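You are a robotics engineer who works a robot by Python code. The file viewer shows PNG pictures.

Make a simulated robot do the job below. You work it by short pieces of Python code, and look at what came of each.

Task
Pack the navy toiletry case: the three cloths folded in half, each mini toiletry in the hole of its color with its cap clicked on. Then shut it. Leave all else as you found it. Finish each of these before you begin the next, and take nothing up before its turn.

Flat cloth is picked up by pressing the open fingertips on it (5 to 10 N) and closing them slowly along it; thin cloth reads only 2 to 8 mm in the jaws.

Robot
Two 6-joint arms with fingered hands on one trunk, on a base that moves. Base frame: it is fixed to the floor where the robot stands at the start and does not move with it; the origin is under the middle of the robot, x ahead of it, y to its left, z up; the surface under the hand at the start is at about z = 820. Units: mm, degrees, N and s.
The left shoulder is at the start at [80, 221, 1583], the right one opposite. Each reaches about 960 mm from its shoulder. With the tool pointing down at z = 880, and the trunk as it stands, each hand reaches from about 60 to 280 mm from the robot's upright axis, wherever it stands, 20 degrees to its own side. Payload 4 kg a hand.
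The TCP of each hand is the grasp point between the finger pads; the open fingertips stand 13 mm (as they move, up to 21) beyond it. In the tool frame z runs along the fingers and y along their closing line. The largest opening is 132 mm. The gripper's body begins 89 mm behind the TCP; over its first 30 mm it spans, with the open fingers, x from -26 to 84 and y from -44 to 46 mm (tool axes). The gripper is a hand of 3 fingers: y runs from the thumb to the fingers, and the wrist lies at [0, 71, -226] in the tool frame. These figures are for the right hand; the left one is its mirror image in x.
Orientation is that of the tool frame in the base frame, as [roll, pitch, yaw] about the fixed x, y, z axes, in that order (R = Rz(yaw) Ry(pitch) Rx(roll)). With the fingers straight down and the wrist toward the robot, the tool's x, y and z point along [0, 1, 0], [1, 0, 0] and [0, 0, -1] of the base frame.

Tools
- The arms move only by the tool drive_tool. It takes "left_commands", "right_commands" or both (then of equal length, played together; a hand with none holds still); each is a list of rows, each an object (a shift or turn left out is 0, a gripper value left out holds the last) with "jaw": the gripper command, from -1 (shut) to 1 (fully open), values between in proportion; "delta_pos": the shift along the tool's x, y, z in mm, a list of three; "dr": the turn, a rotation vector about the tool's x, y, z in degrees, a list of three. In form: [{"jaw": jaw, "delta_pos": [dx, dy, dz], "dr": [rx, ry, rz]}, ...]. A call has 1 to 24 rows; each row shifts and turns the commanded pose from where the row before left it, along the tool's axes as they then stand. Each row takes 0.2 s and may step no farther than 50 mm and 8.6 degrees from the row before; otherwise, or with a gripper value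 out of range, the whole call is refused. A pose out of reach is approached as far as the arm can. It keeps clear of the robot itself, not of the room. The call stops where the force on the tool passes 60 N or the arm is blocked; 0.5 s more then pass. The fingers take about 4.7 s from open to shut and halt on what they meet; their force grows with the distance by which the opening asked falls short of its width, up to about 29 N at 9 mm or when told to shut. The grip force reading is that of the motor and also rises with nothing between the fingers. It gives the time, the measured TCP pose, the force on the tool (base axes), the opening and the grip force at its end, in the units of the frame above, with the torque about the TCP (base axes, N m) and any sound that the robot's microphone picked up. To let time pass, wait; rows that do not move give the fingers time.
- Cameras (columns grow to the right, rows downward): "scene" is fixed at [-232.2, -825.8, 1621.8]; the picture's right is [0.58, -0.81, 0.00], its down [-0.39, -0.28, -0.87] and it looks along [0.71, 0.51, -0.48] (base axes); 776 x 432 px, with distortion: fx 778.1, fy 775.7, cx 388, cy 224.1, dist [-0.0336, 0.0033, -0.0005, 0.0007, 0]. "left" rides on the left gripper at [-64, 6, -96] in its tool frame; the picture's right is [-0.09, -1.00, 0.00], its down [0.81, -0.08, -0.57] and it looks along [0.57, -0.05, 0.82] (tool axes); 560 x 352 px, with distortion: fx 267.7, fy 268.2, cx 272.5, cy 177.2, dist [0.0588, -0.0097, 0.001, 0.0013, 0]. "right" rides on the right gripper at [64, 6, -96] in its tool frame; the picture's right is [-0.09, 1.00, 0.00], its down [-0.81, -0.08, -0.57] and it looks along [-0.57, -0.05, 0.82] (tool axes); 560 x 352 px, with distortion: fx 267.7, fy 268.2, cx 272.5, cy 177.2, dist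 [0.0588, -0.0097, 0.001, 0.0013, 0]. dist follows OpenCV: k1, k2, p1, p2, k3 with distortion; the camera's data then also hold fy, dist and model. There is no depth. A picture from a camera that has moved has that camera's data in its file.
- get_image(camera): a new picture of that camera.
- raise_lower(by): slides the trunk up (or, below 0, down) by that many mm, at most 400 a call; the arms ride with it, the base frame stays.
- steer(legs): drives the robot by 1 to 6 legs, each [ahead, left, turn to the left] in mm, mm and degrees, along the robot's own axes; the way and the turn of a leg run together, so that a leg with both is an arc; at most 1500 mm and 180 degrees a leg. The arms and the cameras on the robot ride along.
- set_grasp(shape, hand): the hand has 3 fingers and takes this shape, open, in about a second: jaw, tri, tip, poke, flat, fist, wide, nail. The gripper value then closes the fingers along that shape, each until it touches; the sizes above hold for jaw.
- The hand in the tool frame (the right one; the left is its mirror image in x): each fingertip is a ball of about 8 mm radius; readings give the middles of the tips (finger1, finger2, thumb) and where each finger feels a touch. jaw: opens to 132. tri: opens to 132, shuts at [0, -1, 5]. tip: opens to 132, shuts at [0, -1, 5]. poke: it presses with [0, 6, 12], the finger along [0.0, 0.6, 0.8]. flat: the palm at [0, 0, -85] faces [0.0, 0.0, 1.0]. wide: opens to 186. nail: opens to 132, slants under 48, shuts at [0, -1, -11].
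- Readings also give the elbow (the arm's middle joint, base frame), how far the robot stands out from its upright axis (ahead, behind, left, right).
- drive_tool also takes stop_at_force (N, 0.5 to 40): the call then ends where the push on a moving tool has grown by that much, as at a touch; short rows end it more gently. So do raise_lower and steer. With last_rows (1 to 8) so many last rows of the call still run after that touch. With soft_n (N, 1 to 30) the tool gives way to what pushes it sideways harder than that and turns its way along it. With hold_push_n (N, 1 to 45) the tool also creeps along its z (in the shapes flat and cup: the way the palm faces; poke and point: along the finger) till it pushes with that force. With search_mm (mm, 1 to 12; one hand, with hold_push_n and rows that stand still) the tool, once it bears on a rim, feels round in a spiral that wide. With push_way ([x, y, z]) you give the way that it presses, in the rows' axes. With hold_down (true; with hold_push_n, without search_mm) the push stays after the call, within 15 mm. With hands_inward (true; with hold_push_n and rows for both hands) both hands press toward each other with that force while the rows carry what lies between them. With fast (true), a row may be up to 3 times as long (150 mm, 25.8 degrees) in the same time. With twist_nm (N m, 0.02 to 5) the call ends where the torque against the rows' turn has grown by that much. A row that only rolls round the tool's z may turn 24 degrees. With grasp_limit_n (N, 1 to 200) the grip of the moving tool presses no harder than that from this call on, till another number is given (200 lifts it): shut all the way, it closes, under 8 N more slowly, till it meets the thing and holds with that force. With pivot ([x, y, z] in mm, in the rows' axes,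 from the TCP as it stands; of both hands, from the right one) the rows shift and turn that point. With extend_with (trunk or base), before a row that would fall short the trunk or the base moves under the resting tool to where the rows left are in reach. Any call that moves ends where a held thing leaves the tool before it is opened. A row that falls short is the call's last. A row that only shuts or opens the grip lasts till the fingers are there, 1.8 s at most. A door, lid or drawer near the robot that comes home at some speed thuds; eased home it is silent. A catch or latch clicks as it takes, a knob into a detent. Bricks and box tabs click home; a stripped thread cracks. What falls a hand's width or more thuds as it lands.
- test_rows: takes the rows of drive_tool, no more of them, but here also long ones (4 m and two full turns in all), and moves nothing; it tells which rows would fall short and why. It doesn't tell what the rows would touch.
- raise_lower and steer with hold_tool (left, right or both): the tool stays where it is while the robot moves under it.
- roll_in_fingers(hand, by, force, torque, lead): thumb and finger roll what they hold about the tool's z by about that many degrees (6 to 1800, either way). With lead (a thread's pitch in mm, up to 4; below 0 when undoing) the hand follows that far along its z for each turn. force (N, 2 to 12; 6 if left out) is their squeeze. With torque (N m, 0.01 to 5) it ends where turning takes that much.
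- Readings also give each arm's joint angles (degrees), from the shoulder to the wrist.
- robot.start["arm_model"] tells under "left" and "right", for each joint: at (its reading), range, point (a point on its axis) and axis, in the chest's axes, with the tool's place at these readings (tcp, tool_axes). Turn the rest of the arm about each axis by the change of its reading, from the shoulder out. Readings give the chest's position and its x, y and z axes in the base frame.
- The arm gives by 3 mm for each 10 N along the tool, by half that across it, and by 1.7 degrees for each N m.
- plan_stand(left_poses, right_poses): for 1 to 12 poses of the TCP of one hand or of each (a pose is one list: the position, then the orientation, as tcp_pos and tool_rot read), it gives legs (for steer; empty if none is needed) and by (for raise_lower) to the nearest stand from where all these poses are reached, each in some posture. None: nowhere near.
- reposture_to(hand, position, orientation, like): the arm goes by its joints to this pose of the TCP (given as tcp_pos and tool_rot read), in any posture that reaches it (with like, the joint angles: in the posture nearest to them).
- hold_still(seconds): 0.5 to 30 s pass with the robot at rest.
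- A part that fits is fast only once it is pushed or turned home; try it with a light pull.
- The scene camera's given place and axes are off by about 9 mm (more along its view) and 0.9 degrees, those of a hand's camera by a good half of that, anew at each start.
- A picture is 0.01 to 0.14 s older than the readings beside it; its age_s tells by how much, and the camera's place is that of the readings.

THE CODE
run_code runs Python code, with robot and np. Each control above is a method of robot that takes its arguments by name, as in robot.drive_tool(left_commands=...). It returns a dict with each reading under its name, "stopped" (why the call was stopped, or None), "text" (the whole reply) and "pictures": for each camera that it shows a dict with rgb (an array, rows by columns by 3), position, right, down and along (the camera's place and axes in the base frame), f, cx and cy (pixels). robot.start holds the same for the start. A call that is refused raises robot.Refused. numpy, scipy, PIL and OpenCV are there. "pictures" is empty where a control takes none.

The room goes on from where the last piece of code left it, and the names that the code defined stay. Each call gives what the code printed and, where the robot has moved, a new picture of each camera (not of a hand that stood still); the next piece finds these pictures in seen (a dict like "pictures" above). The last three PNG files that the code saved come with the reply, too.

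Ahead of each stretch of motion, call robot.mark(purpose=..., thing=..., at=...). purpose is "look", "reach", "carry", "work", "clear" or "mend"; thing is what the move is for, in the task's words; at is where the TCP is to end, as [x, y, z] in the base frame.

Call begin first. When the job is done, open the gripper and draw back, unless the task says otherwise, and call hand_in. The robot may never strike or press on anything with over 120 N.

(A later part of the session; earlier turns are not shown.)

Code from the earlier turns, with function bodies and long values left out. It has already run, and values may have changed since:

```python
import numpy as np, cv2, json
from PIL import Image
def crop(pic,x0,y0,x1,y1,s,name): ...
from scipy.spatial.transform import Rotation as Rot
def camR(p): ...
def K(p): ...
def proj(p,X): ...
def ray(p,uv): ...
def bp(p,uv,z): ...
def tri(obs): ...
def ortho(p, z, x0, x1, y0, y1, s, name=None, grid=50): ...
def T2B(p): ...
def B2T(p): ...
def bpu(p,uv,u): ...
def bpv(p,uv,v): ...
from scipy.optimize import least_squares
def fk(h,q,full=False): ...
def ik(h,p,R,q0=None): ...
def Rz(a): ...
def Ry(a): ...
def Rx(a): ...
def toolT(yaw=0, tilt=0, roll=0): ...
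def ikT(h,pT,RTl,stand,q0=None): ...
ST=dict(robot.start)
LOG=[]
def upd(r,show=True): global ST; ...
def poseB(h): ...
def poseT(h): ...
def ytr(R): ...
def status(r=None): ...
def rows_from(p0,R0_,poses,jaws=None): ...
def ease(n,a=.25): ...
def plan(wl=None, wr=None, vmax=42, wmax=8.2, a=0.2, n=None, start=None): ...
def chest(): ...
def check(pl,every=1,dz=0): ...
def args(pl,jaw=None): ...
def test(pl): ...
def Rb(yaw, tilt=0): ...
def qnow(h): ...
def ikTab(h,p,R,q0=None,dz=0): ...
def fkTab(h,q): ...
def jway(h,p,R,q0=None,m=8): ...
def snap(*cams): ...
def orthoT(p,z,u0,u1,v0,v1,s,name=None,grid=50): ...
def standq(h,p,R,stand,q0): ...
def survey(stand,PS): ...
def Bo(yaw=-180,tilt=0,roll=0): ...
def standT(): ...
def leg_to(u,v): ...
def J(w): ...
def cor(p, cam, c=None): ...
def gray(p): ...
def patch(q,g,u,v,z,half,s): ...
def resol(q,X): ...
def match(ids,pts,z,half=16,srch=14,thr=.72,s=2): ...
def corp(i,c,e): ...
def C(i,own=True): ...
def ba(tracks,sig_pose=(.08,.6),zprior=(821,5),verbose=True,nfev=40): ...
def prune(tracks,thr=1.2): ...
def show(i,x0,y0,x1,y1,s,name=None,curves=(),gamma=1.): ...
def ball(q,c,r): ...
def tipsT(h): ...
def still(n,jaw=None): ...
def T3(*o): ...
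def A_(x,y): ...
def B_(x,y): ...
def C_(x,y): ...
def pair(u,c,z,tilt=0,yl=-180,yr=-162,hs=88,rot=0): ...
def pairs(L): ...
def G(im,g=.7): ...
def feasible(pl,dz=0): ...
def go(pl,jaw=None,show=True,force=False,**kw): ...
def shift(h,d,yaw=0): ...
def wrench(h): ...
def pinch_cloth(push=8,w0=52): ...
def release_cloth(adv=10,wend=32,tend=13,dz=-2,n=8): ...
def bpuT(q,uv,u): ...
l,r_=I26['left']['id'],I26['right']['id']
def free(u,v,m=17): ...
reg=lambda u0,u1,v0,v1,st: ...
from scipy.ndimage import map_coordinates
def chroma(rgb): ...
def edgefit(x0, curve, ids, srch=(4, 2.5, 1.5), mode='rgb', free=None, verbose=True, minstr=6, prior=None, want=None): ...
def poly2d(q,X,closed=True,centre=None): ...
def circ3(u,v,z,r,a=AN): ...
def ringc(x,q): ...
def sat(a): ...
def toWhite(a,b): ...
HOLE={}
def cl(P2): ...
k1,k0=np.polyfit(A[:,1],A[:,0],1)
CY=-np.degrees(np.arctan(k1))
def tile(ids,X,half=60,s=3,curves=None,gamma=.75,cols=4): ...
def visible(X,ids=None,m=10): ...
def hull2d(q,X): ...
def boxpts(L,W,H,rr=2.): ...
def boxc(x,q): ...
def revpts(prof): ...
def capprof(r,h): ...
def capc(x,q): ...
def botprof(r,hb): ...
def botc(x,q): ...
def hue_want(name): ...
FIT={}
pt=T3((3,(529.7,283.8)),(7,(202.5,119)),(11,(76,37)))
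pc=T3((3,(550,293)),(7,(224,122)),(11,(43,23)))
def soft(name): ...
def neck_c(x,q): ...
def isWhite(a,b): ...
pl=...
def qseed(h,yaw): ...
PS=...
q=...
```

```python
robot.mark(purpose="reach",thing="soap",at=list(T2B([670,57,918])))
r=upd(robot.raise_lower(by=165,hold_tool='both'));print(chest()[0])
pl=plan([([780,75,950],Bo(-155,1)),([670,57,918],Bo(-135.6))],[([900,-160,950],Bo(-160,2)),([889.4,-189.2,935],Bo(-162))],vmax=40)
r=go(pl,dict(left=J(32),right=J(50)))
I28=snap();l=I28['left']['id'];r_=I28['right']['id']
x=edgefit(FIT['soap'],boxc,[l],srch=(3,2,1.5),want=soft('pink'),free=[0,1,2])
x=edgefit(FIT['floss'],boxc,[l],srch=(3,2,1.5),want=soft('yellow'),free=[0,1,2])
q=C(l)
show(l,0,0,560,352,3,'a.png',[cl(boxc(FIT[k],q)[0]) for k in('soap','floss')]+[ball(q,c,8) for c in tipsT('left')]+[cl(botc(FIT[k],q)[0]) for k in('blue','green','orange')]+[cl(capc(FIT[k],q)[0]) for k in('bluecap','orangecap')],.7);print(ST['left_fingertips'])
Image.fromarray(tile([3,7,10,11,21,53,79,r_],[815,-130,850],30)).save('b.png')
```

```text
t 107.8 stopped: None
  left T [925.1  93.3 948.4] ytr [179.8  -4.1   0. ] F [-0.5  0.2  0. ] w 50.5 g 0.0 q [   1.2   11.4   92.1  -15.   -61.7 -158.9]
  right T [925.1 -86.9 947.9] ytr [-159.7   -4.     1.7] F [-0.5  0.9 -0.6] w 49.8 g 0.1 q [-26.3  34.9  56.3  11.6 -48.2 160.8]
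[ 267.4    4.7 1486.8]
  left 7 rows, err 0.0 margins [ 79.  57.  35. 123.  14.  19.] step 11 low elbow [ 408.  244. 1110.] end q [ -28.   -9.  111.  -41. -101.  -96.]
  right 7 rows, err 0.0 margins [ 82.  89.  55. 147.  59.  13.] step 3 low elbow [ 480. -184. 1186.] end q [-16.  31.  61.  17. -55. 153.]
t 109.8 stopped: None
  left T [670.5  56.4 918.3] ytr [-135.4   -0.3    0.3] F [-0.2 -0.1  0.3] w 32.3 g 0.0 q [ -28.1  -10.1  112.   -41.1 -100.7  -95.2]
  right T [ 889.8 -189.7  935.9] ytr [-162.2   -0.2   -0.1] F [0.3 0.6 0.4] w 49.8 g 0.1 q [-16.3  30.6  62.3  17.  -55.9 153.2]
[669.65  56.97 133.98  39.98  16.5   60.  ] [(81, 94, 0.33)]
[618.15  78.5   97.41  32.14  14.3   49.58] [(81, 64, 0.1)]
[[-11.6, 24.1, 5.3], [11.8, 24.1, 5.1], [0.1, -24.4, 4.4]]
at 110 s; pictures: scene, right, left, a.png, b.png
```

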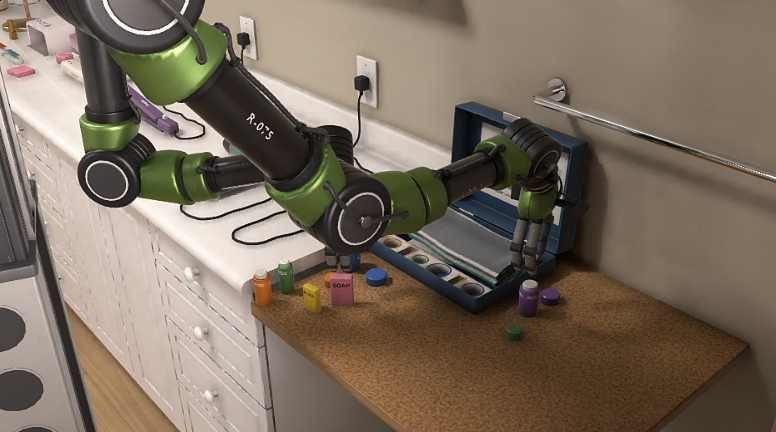

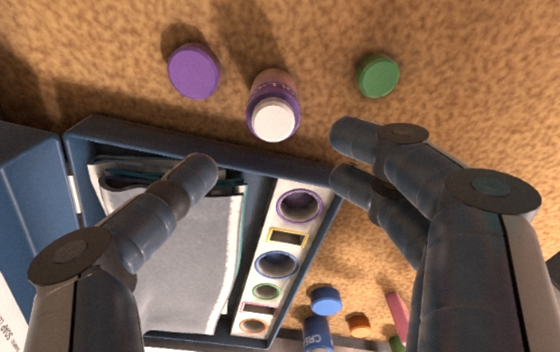

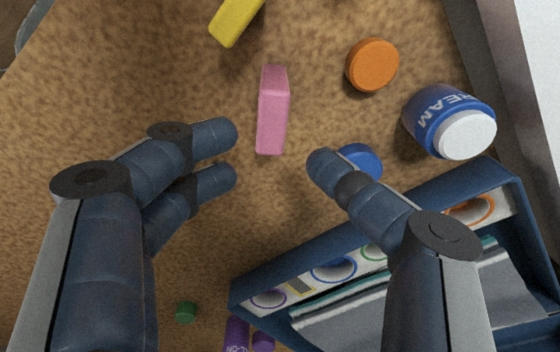

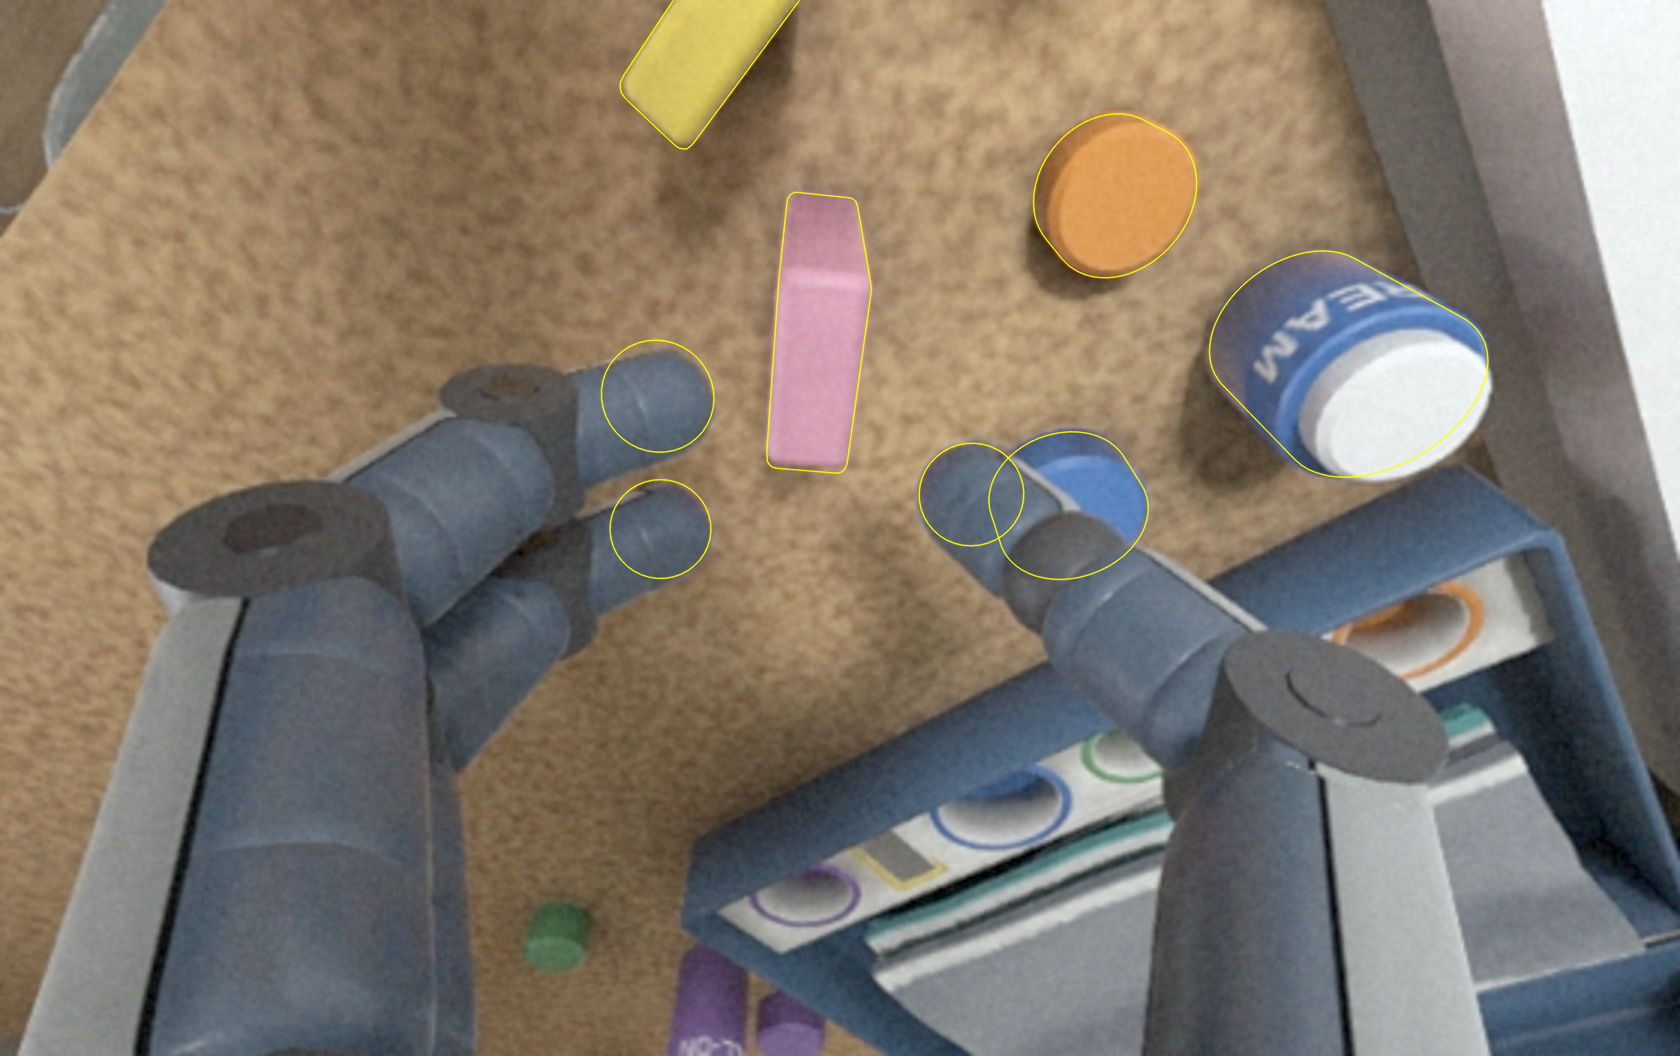

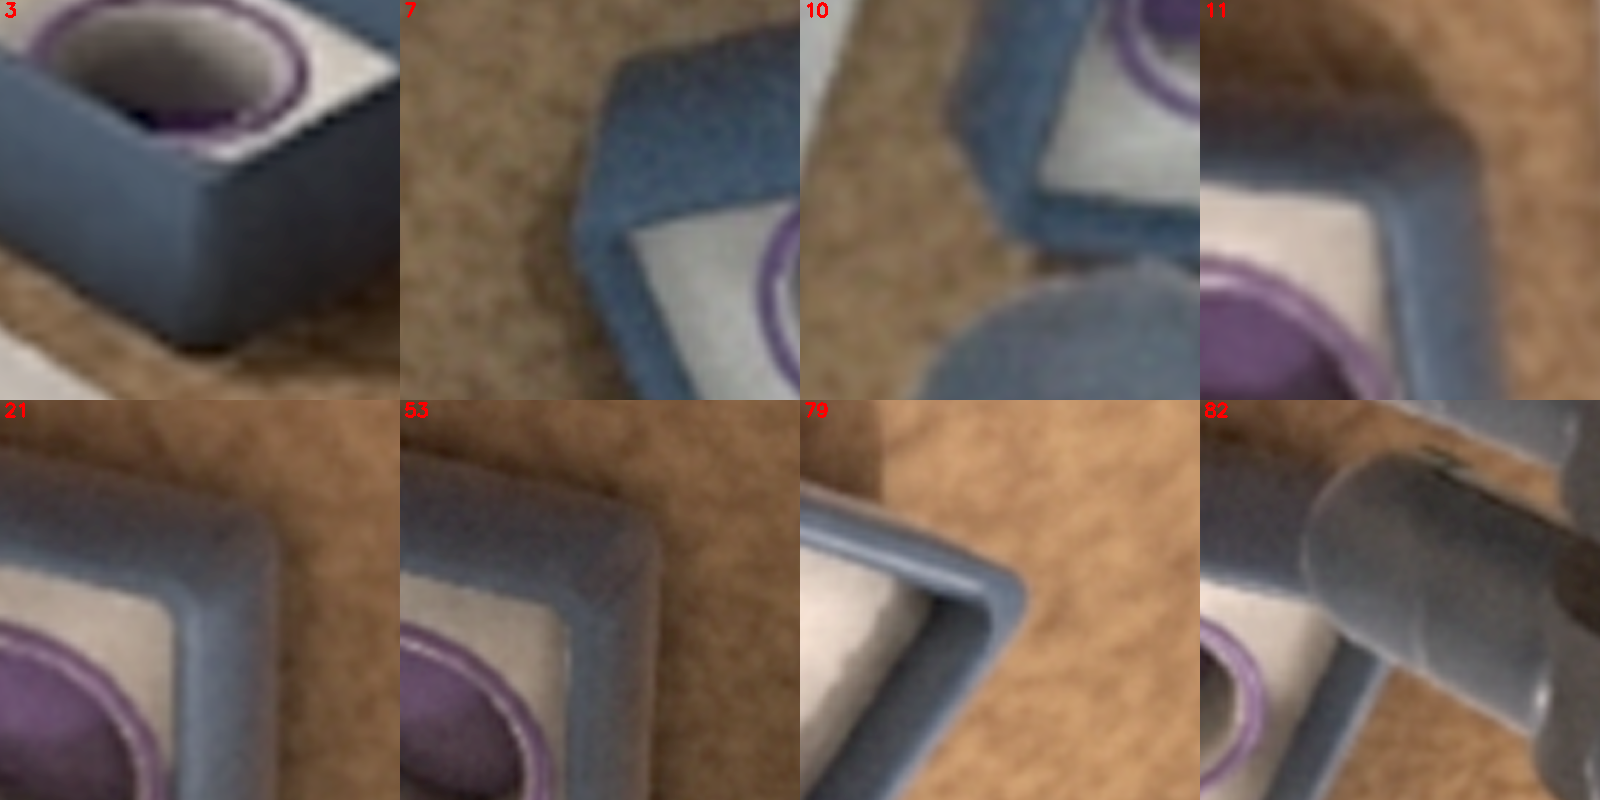

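```python
robot.mark(purpose="reach",thing="soap",at=list(T2B([669.8,57,874])))
r=go(plan([([669.8,57,874],Bo(-135.8))],vmax=16))
def grip(h,F=6,n=1):
    r=upd(robot.drive_tool(**{h+'_commands':still(n,-1)},grasp_limit_n=F))
    for k in range(4):
        if ST[h+'_gripper_force']>F*.6:break
        r=upd(robot.drive_tool(**{h+'_commands':still(3,-1)}))
    print(ST[h+'_fingertips'],[x for x in r['text'].split('\n') if 'touch' in x]);return r
r=grip('left',6)
I29=snap('left');l=I29['left']['id'];q=C(l)
show(l,150,70,420,260,5,'a.png',[cl(boxc(FIT['soap'],q)[0])]+[ball(q,c,8) for c in tipsT('left')],.7)
```

```text
left 3 rows, err 0.0 margins [ 79.  56.  38. 123.  16.  78.] step 3 low elbow [ 390.  264. 1111.] end q [-28. -10. 104. -40. -95. -91.]
t 110.9 stopped: None
  left T [669.   56.7 874.2] ytr [-135.5    0.4   -0.2] F [-0.5 -0.2  0.4] w 32.3 g 0.1 q [-27.7 -10.2 104.8 -39.8 -95.3 -91.1]
  right T [ 888.7 -189.3  936.1] ytr [-162.1   -0.2   -0.1] F [0.6 1.1 0.2] w 49.8 g 0.0 q [-16.4  30.5  62.6  17.  -56.  153.3]
t 112.3 stopped: None left_touch: [[-12.7, 9.0, 3.8], [11.2, 9.7, 4.4], [0.3, -7.1, 4.4]]
  left T [669.   56.7 874. ] ytr [-135.5    0.4   -0.2] F [-0.5 -0.   0.3] w 15.8 g 6.0 q [-27.7 -10.2 104.8 -39.8 -95.3 -91. ]
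  right T [ 888.8 -189.3  936. ] ytr [-162.1   -0.2   -0.1] F [0.5 0.9 0.1] w 49.8 g 0.1 q [-16.4  30.5  62.5  17.  -56.  153.3]
[[-11.7, 17.3, 4.7], [11.6, 15.7, 4.6], [-0.2, -14.1, 3.2]] ['left_touch: [[-12.7, 9.0, 3.8], [11.2, 9.7, 4.4], [0.3, -7.1, 4.4]]']
at 112 s; pictures: scene, left, a.png
```

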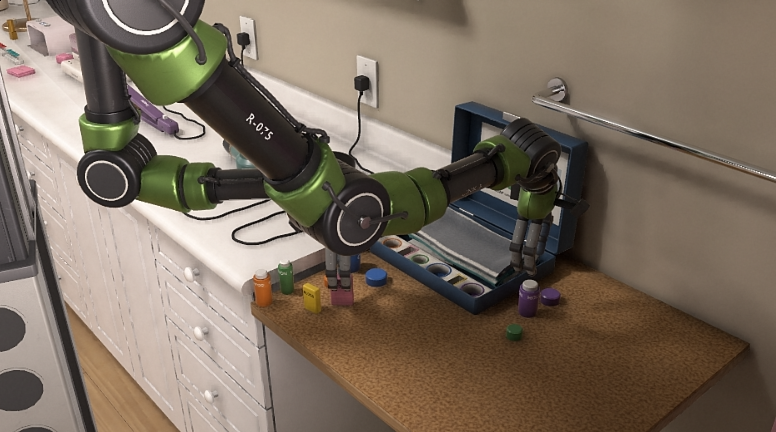

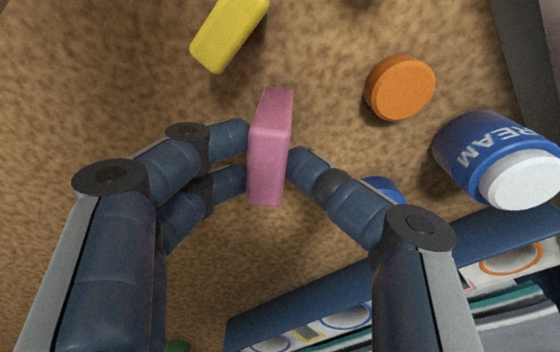

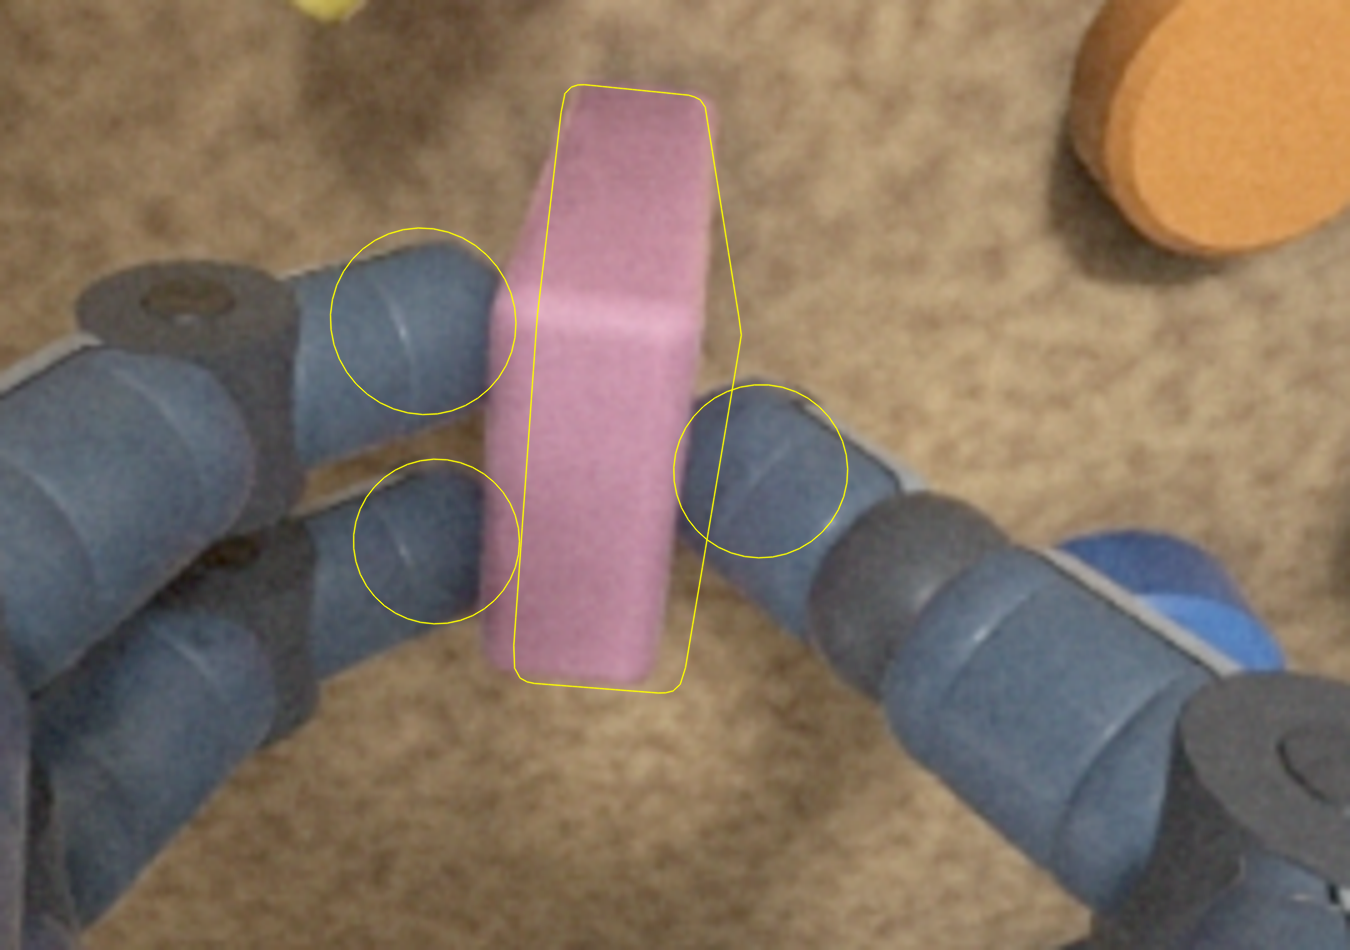

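```python
def fitpose(pts,o0,R0_,ids,want,prior=(2,2,.7,3,3,2),srch=(7,4,2.5,1.5,1.2),pivot=0.):
    # object origin = bottom centre; perturbation about a point `pivot` mm up its axis
    c0=o0+R0_@[0,0,pivot]
    def pose(x):
        R=Rot.from_rotvec(np.radians(x[3:])).as_matrix()@R0_;return c0+x[:3]-R@[0,0,pivot],R
    def cv(x,q):
        o,R=pose(x);return hull2d(q,pts@R.T+o)
    x=edgefit(np.zeros(6),cv,ids,srch=srch,want=want,prior=prior)
    return (*pose(x),lambda q:cl(cv(x,q)[0]))
def lean(R): return np.degrees(np.array([R[0,2],R[1,2]]))
HELD={}
def sethold(h,o,R):
    p,Rt=poseT(h);HELD[h]=(Rt.T@(o-p),Rt.T@R)
    with np.printoptions(precision=2):print('object bottom',o,'lean',lean(R),'yaw %.1f'%np.degrees(np.arctan2(R[1,0],R[0,0])),'in tool',HELD[h][0])
def objpose(h):
    p,Rt=poseT(h);return p+Rt@HELD[h][0],Rt@HELD[h][1]
def toolfor(h,o,R):
    Rt=R@HELD[h][1].T;return np.array(o,float)-Rt@HELD[h][0],Rt
SOAP=boxpts(39.8,16.3,59.8)
o,R,cv=fitpose(SOAP,np.array([669.8,57,820.3]),Rz(134.2),[l],soft('pink'),pivot=49)
sethold('left',o,R)
show(l,150,70,420,260,5,'a.png',[cv(C(l))],.7)
Ro=Rz(180+CY);H=HOLE['pink']
print(toolfor('left',[H[0],H[1],853],Ro)[0],ytr(toolfor('left',[H[0],H[1],853],Ro)[1]))
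pl=plan([toolfor('left',[672,57,850],Rz(136)),toolfor('left',[760,68,875],Rz(158)),toolfor('left',[H[0]-6,H[1]-1,868],Rz(176)),toolfor('left',[H[0],H[1],853],Ro)],vmax=32);feasible(pl)
```

```text
[-3.89  0.3   1.97  1.07 -5.05  0.3 ] [(83, 113, 0.33)]
object bottom [670.22  58.22 822.47] lean [-5.04 -1.08] yaw 134.4 in tool [-0.08 -2.31 51.52]
[855.   84.5 904.5] [-91.8   4.8  -3. ]
  left 9 rows, err 0.0 margins [ 81.  57.  40. 126.   5.  75.] step 7 low elbow [ 406.  246. 1110.] end q [  -4.   20.   75.  -33. -109.  -75.]
at 112 s; pictures: a.png
```

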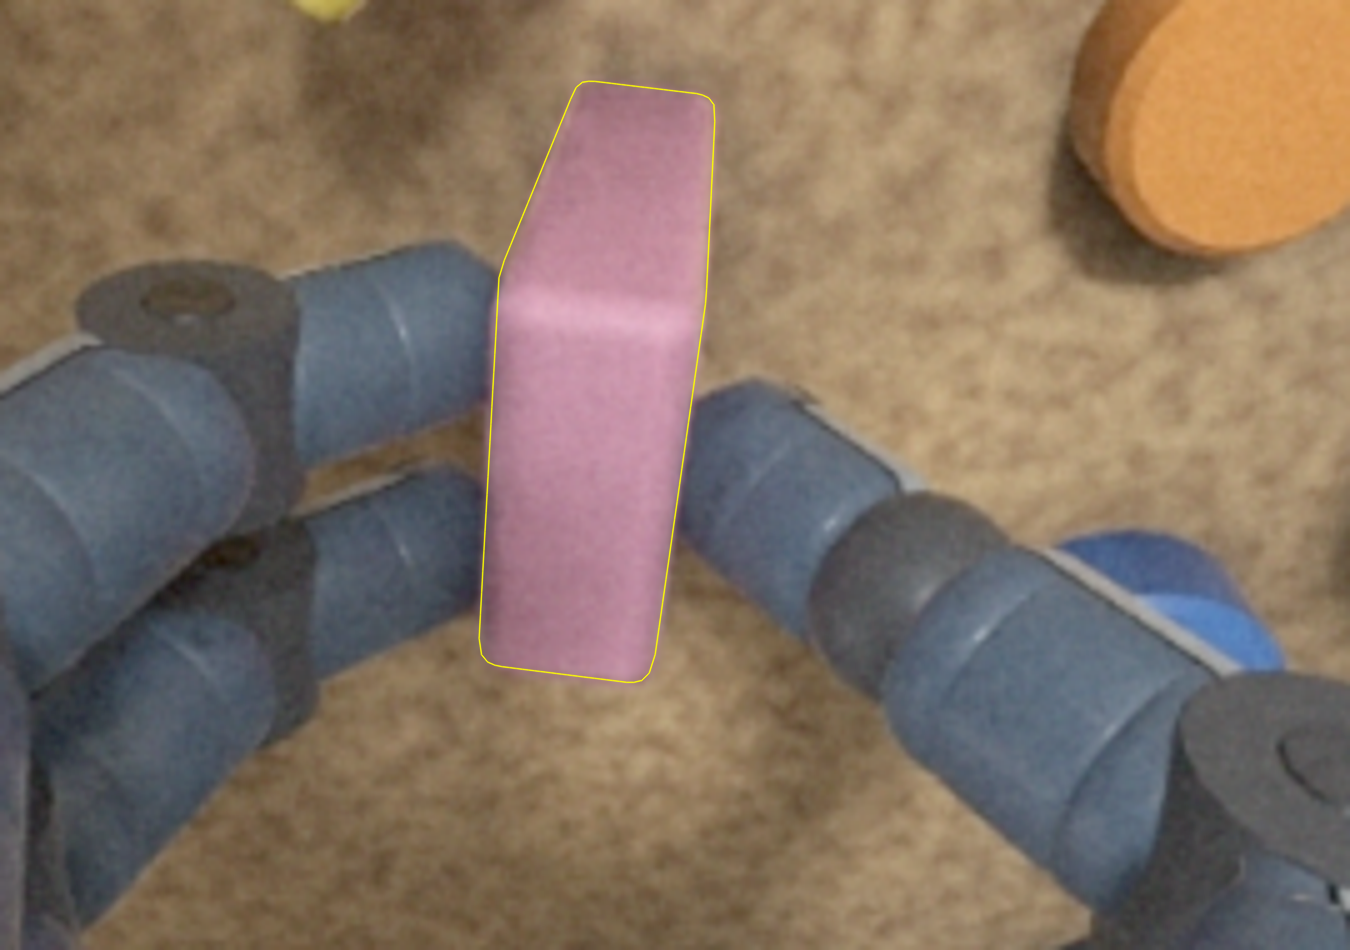

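```python
def edgefit(x0,curve,ids,srch=(4,2.5,1.5),free=None,verbose=True,minstr=6,prior=None,want=None,sig=1.2):
    x=np.array(x0,float);Q={i:C(i) for i in ids};IM={i:cv2.GaussianBlur(LOG[i]['pic']['rgb'].astype(np.float32),(0,0),.6) for i in ids}
    fr=np.arange(len(x)) if free is None else np.array(free)
    for S in srch:
        obs={};ts=np.arange(-S-1,S+1.01,.2)
        for i in ids:
            P2,N2,ok=curve(x,Q[i]);H,W=IM[i].shape[:2]
            ok=ok&(P2[:,0]>3)&(P2[:,1]>3)&(P2[:,0]<W-4)&(P2[:,1]<H-4)
            XY=P2[:,None]+N2[:,None]*ts[None,:,None]
            pr=np.stack([map_coordinates(IM[i][...,c],[XY[...,1],XY[...,0]],order=1,mode='nearest') for c in range(3)],-1)
            d=pr[:,10:]-pr[:,:-10];tt=ts[5:-5]
            g=np.linalg.norm(d,axis=2)
            if want is not None: g=g*want(pr[:,:-10],pr[:,10:])
            k=g.argmax(1);ok&=(k>0)&(k<len(tt)-1)&(g.max(1)>minstr)
            obs[i]=(np.where(ok)[0],P2[ok]+N2[ok]*tt[k[ok]][:,None])
        fs=max(.4,S/5)
        def f(y,parts=False):
            xx=x.copy();xx[fr]=y;res=[]
            for i in ids:
                P2,N2,_=curve(xx,Q[i]);k,E=obs[i];res.append(((P2[k]-E)*N2[k]).sum(1))
            if parts:return res
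            r=np.concatenate(res);r=np.sign(r)*fs*np.sqrt(np.log1p((r/fs)**2))
            return np.r_[r/sig,(xx-np.array(x0))/(np.array(prior) if prior is not None else 30.)]
        s=least_squares(f,x[fr],diff_step=None,x_scale=1.);x[fr]=s.x
    if verbose:
        with np.printoptions(precision=2):print(x,[(i,len(r),round(float(np.median(np.abs(r))),2) if len(r) else None) for i,r in zip(ids,f(s.x,True))])
    return x
o,R,cv=fitpose(SOAP,np.array([669.8,57,820.8]),Rz(134.2),[l],soft('pink'),pivot=49,prior=(3,3,.3,3,3,2))
sethold('left',o,R)
n_=Rz(134.2)@[0,1,0];a=np.dot(R[:,2],n_);print('across lean',np.degrees(a))
R=Rot.from_rotvec(np.cross([0,0,1],n_)*a).as_matrix()@Rz(134.4);sethold('left',o,R)
robot.mark(purpose="carry",thing="soap",at=list(T2B(toolfor('left',[H[0],H[1],823],Ro)[0])))
pl=plan([toolfor('left',[672,58,850],Rz(136)),toolfor('left',[760,68,875],Rz(158)),toolfor('left',[H[0]-6,H[1]-1,868],Rz(176)),toolfor('left',[H[0],H[1],853],Ro)],vmax=30)
r=go(pl)
I30=snap();l=I30['left']['id'];r_=I30['right']['id'];s=I30['scene']['id']
o,R,cv=fitpose(SOAP,*objpose('left'),[l,r_],soft('pink'),pivot=49,prior=(2,2,1,2,2,1.5),srch=(3,2,1.5));sethold('left',o,R)
def slotpts(n,z=844.2):
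    L,W=dict(pink=(42.5,18),yellow=(33.5,15))[n];c=np.array([[1,1],[1,-1],[-1,-1],[-1,1],[1,1]])*[L/2,W/2];return np.c_[c,np.zeros(5)]@Rz(CY).T+[*HOLE[n][:2],z]
def rings(q): return [cl(ringc(HOLE[k],q)[0]) for k in('orange','green','blue','purple')]+[proj(q,slotpts(k)) for k in('pink','yellow')]
Image.fromarray(cv2.resize(tile([l,r_,s],[H[0],H[1],865],50,curves=lambda q:[cv(q)]+rings(q),cols=3),None,fx=1.5,fy=1.5,interpolation=cv2.INTER_CUBIC)).save('a.png');print(H)
```

```text
[-2.88 -0.61  0.03  1.64 -3.71  0.23] [(83, 107, 0.31)]
object bottom [670.08  57.79 820.95] lean [-3.7  -1.64] yaw 134.4 in tool [ 0.14 -1.93 53.04]
across lean 3.7974312597903994
object bottom [670.08  57.79 820.95] lean [-2.72 -2.65] yaw 134.4 in tool [ 0.14 -1.93 53.04]
  left 10 rows, err 0.0 margins [ 81.  56.  38. 125.   5.  77.] step 6 low elbow [ 405.  246. 1110.] end q [  -5.   18.   78.  -34. -108.  -74.]
t 115.0 stopped: None left_touch: [[-11.9, 10.8, 4.1], [11.0, 10.6, 3.7], [1.2, -6.5, 4.1]]
  left T [852.7  83.6 906.3] ytr [-92.1   4.2  -0.1] F [-0.2  0.2 -0.4] w 15.5 g 6.3 q [  -5.4   16.8   79.4  -34.5 -108.7  -74. ]
  right T [ 888.8 -189.3  935.9] ytr [-162.1   -0.2   -0.1] F [0.6 1.1 0.2] w 49.8 g 0.0 q [-16.4  30.3  62.9  16.9 -56.1 153.3]
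[-1.03 -0.59 -0.08 -0.08 -0.2   0.52] [(85, 106, 0.33), (86, 60, 0.29)]
object bottom [851.8   80.98 853.19] lean [-0.32  0.08] yaw 178.3 in tool [-0.7  -1.25 53.17]
[852.2  82.7 844.2]
at 115 s; pictures: scene, left, a.png
```

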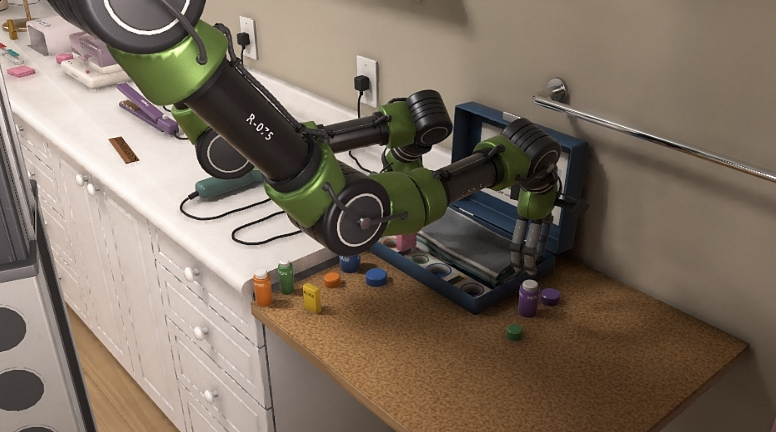

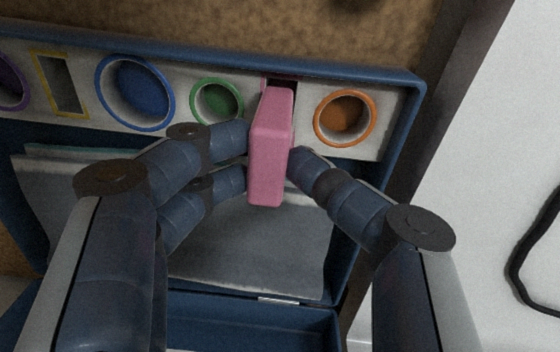

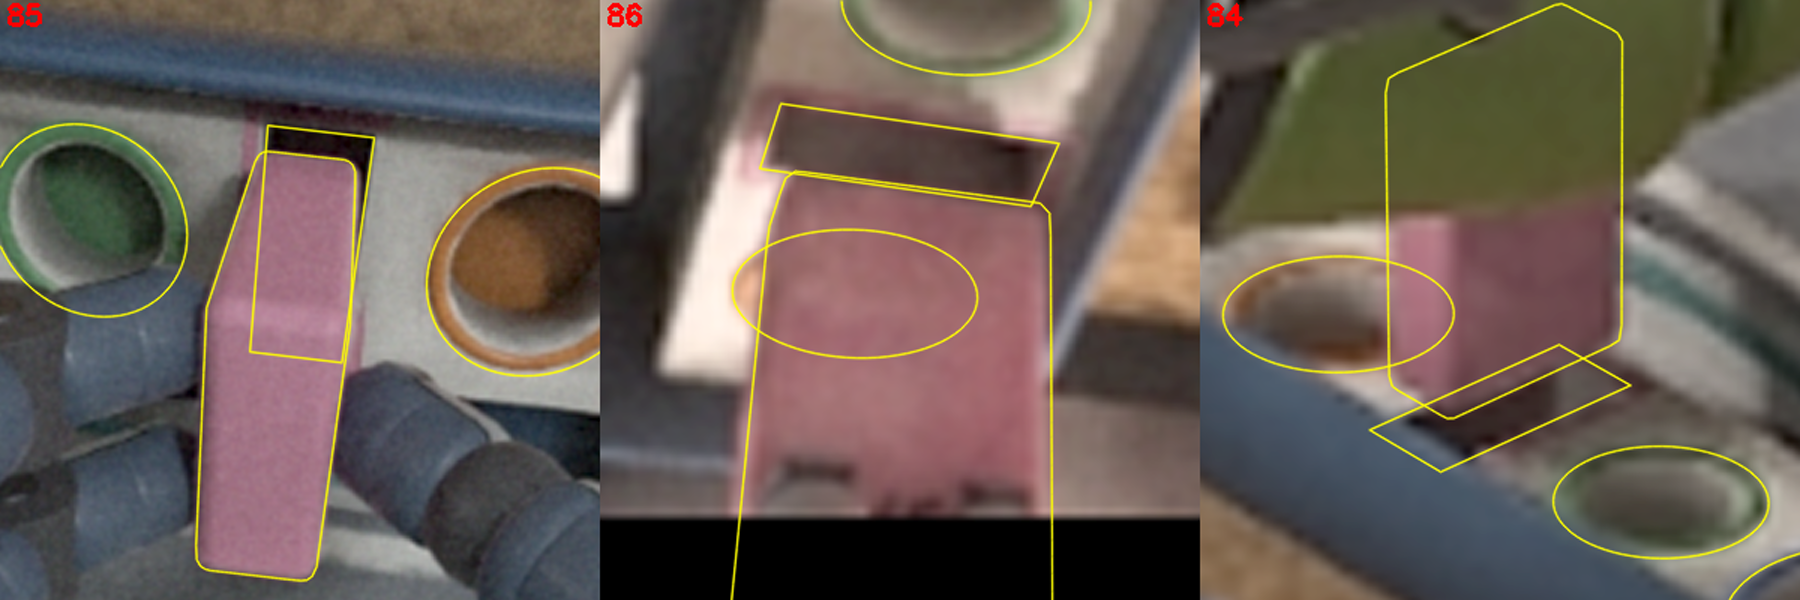

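```python
def insert(h,xy,Ro,zend=821.5,zmid=848.5,F=4,v=5):
    o,R=objpose(h)
    pl=plan(**{'wl' if h=='left' else 'wr':[toolfor(h,[xy[0],xy[1],zmid],Ro),toolfor(h,[xy[0],xy[1],zmid-3],Ro),toolfor(h,[xy[0],xy[1],zend],Ro)]},vmax=v,wmax=1.5,a=.12)
    r=go(pl,stop_at_force=F);o,R=objpose(h);print('object bottom now',o,lean(R));return r
r=insert('left',HOLE['pink'][:2],Rz(180+CY)@Ry(.5))
```

```text
left 7 rows, err 0.0 margins [102.  83.  69. 130.   7.  98.] step 2 low elbow [ 541.  180. 1140.] end q [  -5.   18.   73.  -34. -104.  -71.]
t 117.2 stopped: stopped in row 7 (left hand): the force on the tool changed by as much as was asked; the commanded pose now lies on the row's line, as far along as the tool got left_touch: [[-12.6, 9.9, 3.8], [11.0, 9.7, 3.4], [0.4, -7.2, 4.2]]
  left T [853.2  85.6 877.4] ytr [-92.1   4.2  -0.1] F [-0.6 -0.7  1.6] w 14.2 g 5.7 q [  -5.1   17.    74.3  -33.7 -104.5  -71.4]
  right T [ 889.  -189.5  936. ] ytr [-162.1   -0.2   -0.1] F [0.6 1.  0.1] w 49.8 g 0.0 q [-16.4  30.4  62.8  16.9 -56.1 153.3]
  !! left off target by [0.3 0.4 2.8]
object bottom now [852.3  82.9 824.3] [-0.3  0.1]
at 117 s; pictures: scene, left
```

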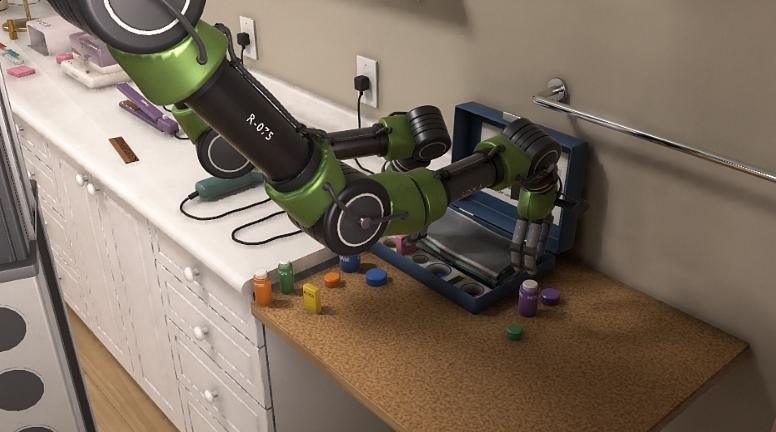

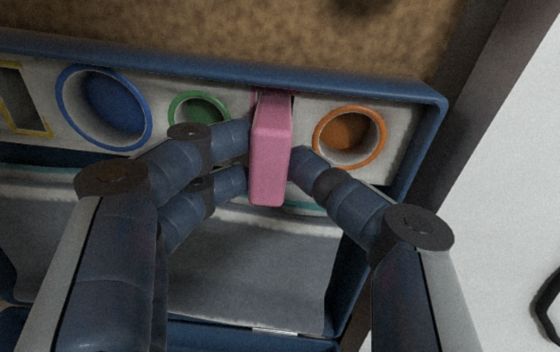

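```python
def letgo(h,w):
    r=upd(robot.drive_tool(**{h+'_commands':still(1,J(w))}),False)
    for k in range(3):
        if ST[h+'_gripper_width']>w-4:break
        r=upd(robot.drive_tool(**{h+'_commands':still(2,J(w))}),False)
    print('open',ST[h+'_gripper_width'],B2T(ST[h+'_ft_force']),r['stopped'],[x for x in r['text'].split('\n') if 'touch' in x or 'sound' in x])
def P1(h,w,**k): return plan(**{'wl' if h=='left' else 'wr':w},**k)
robot.mark(purpose="clear",thing="soap",at=list(T2B([850,85,915])))
letgo('left',28)
p,R=poseT('left')
robot.mark(purpose="reach",thing="floss",at=list(T2B([619.4,78.6,866])))
r=go(P1('left',[(p+[0,0,28],R),([800,84,930],Bo(-110)),([619.4,78.6,905],Bo(-172.7))],vmax=40))
I31=snap();l=I31['left']['id'];q=C(l)
xf=edgefit(FIT['floss'],boxc,[l,81,4,11],srch=(3,2,1.5),want=soft('yellow'))
show(l,150,0,420,260,4,'a.png',[cl(boxc(xf,q)[0])]+[ball(q,c,8) for c in tipsT('left')],.7)
```

```text
open 28.4 [-0.1 -0.6  0.4] None []
  left 12 rows, err 0.0 margins [ 76.  42.  26. 123.   7.  53.] step 8 low elbow [ 402.  249. 1110.] end q [ -31.  -24.  121.  -34.  -76. -119.]
t 121.3 stopped: None
  left T [619.3  80.1 904.7] ytr [-172.8   -0.4   -0.2] F [-0.7 -0.1  0.6] w 28.4 g 0.0 q [ -30.9  -24.8  121.1  -35.   -75.4 -119. ]
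  right T [ 888.9 -189.4  936. ] ytr [-162.1   -0.2   -0.1] F [0.3 1.  0.3] w 49.8 g 0.1 q [-16.3  30.6  62.3  17.  -55.9 153.2]
[618.22  78.32  97.33  31.99  14.22  49.33] [(88, 120, 0.3), (81, 64, 0.11), (4, 120, 0.29), (11, 120, 0.3)]
at 121 s; pictures: scene, left, a.png
```

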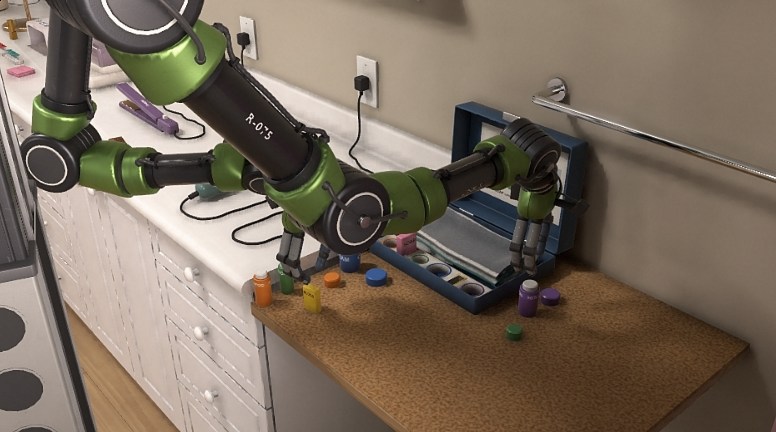

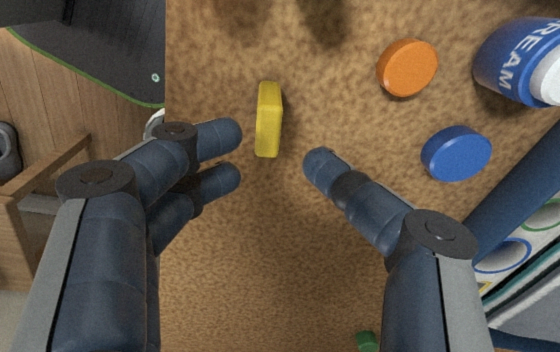

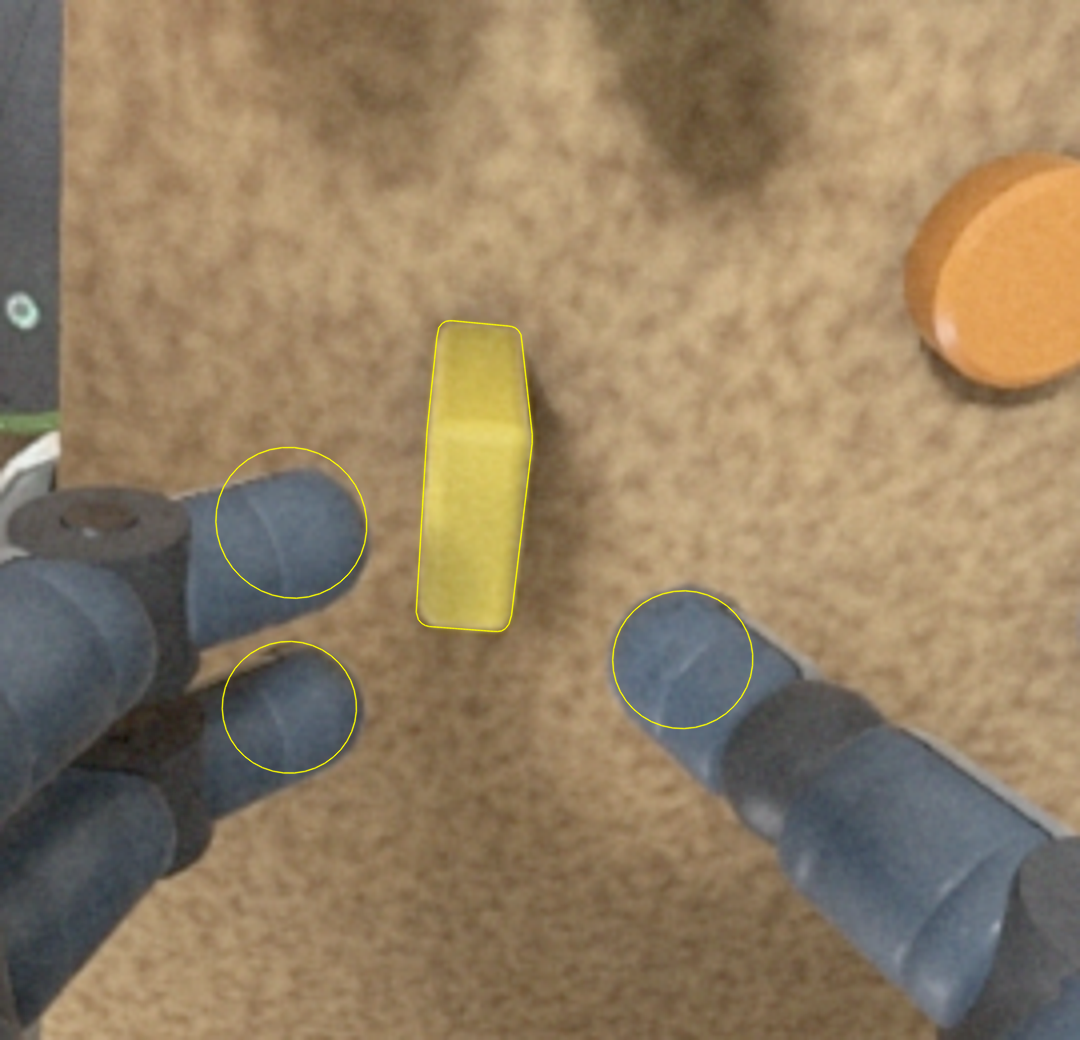

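```python
r=go(P1('left',[([619.6,78.4,865.5],Bo(-172.7))],vmax=16))
r=grip('left',6)
I32=snap('left');l=I32['left']['id']
FLOSS=boxpts(32,14.1,49.3)
def boxheld(h,pts,o0,yaw,ids,want,pivot):
    o,R,cv=fitpose(pts,np.array(o0,float),Rz(yaw),ids,want,pivot=pivot,prior=(3,3,.3,3,3,2))
    n_=Rz(yaw)@[0,1,0];a=np.dot(R[:,2],n_);y=np.degrees(np.arctan2(R[1,0],R[0,0]));print('across lean',np.degrees(a),lean(R))
    R=Rot.from_rotvec(np.cross([0,0,1],n_)*a).as_matrix()@Rz(y);sethold(h,o,R);return cv
cv=boxheld('left',FLOSS,[618.2,78.3,820.8],97.3,[l],soft('yellow'),40)
show(l,150,70,420,260,5,'b.png',[cv(C(l))],.7)
H=HOLE['yellow'];Ro=Rz(180+CY)
pl=plan([toolfor('left',[622,76,848],Rz(100)),toolfor('left',[720,10,872],Rz(135)),toolfor('left',[H[0]-8,H[1]+4,868],Rz(174)),toolfor('left',[H[0],H[1],852],Ro)],vmax=34)
if feasible(pl) and abs(HELD['left'][0][1])<6:
    robot.mark(purpose="carry",thing="floss",at=list(T2B(toolfor('left',[H[0],H[1],824],Ro)[0])))
    r=go(pl)
    I33=snap();l=I33['left']['id'];r_=I33['right']['id'];s=I33['scene']['id']
    o,R,cv=fitpose(FLOSS,*objpose('left'),[l,r_,s],soft('yellow'),pivot=40,prior=(2,2,1,2,2,1.5),srch=(3,2,1.5));sethold('left',o,R)
    Image.fromarray(cv2.resize(tile([l,r_,s],[H[0],H[1],865],45,curves=lambda q:[cv(q)]+rings(q),cols=3),None,fx=1.5,fy=1.5,interpolation=cv2.INTER_CUBIC)).save('a.png');print(H)
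```

```text
left 3 rows, err 0.0 margins [ 76.  42.  28. 129.  41.  54.] step 3 low elbow [ 334.  335. 1128.] end q [ -30.  -24.  114.  -35.  -70. -116.]
t 122.5 stopped: None
  left T [619.1  78.1 865.3] ytr [-172.9    0.1    0.1] F [-0.1  0.3 -0.1] w 28.4 g 0.1 q [ -30.7  -24.3  114.3  -35.5  -70.1 -115.3]
  right T [ 888.8 -189.4  936. ] ytr [-162.1   -0.2   -0.1] F [0.4 1.  0.3] w 49.8 g 0.1 q [-16.3  30.5  62.4  17.  -56.  153.2]
t 124.0 stopped: None left_touch: [[-11.1, 8.1, 6.6], [11.9, 7.9, 5.4], [-0.7, -5.9, 3.5]]
  left T [619.   78.2 865.1] ytr [-172.9    0.1    0.1] F [0.2 0.3 0.2] w 8.9 g 6.3 q [ -30.7  -24.3  114.3  -35.5  -70.1 -115.3]
  right T [ 888.9 -189.4  936.1] ytr [-162.1   -0.2   -0.1] F [0.3 1.2 0.1] w 49.8 g 0.1 q [-16.3  30.5  62.4  17.  -56.  153.2]
[[-12.1, 14.2, 5.7], [12.4, 13.6, 5.2], [-0.1, -12.6, 3.8]] ['left_touch: [[-11.1, 8.1, 6.6], [11.9, 7.9, 5.4], [-0.7, -5.9, 3.5]]']
[ 0.32  0.38 -0.   -0.21 -2.47 -1.59] [(90, 118, 0.25)]
across lean 2.417755202525999 [-2.5  0.2]
object bottom [620.24  78.51 820.83] lean [-2.4  -0.31] yaw 95.7 in tool [-0.24 -1.39 44.26]
  left 12 rows, err 0.0 margins [ 77.  43.  29. 126.   5.  55.] step 9 low elbow [ 415.  236. 1110.] end q [ -19.   32.   54.  -30. -109.  -55.]
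  left 12 rows, err 0.0 margins [ 77.  43.  29. 126.   5.  55.] step 9 low elbow [ 415.  236. 1110.] end q [ -19.   32.   54.  -30. -109.  -55.]
t 127.0 stopped: None left_touch: [[-10.6, 6.8, 6.1], [11.3, 8.3, 5.4], [0.8, -6.1, 3.7]]
  left T [848.  -53.9 896.2] ytr [-90.4   2.7   0.1] F [-0.3 -0.5  0.3] w 8.9 g 6.0 q [ -18.8   30.6   56.3  -30.2 -109.4  -55.7]
  right T [ 888.6 -189.7  935.9] ytr [-162.1   -0.2   -0.1] F [0.3 0.8 0.4] w 49.8 g 0.1 q [-16.4  30.2  63.   16.9 -56.2 153.4]
[-0.81 -0.75  0.05 -0.98  0.04 -0.59] [(92, 109, 0.36), (93, 73, 0.56), (91, 102, 0.42)]
object bottom [846.98 -56.02 851.97] lean [0.06 1.17] yaw 177.6 in tool [-1.07  0.05 44.27]
[847.6 -53.8 844.2]
at 127 s; pictures: scene, left, b.png, a.png
```

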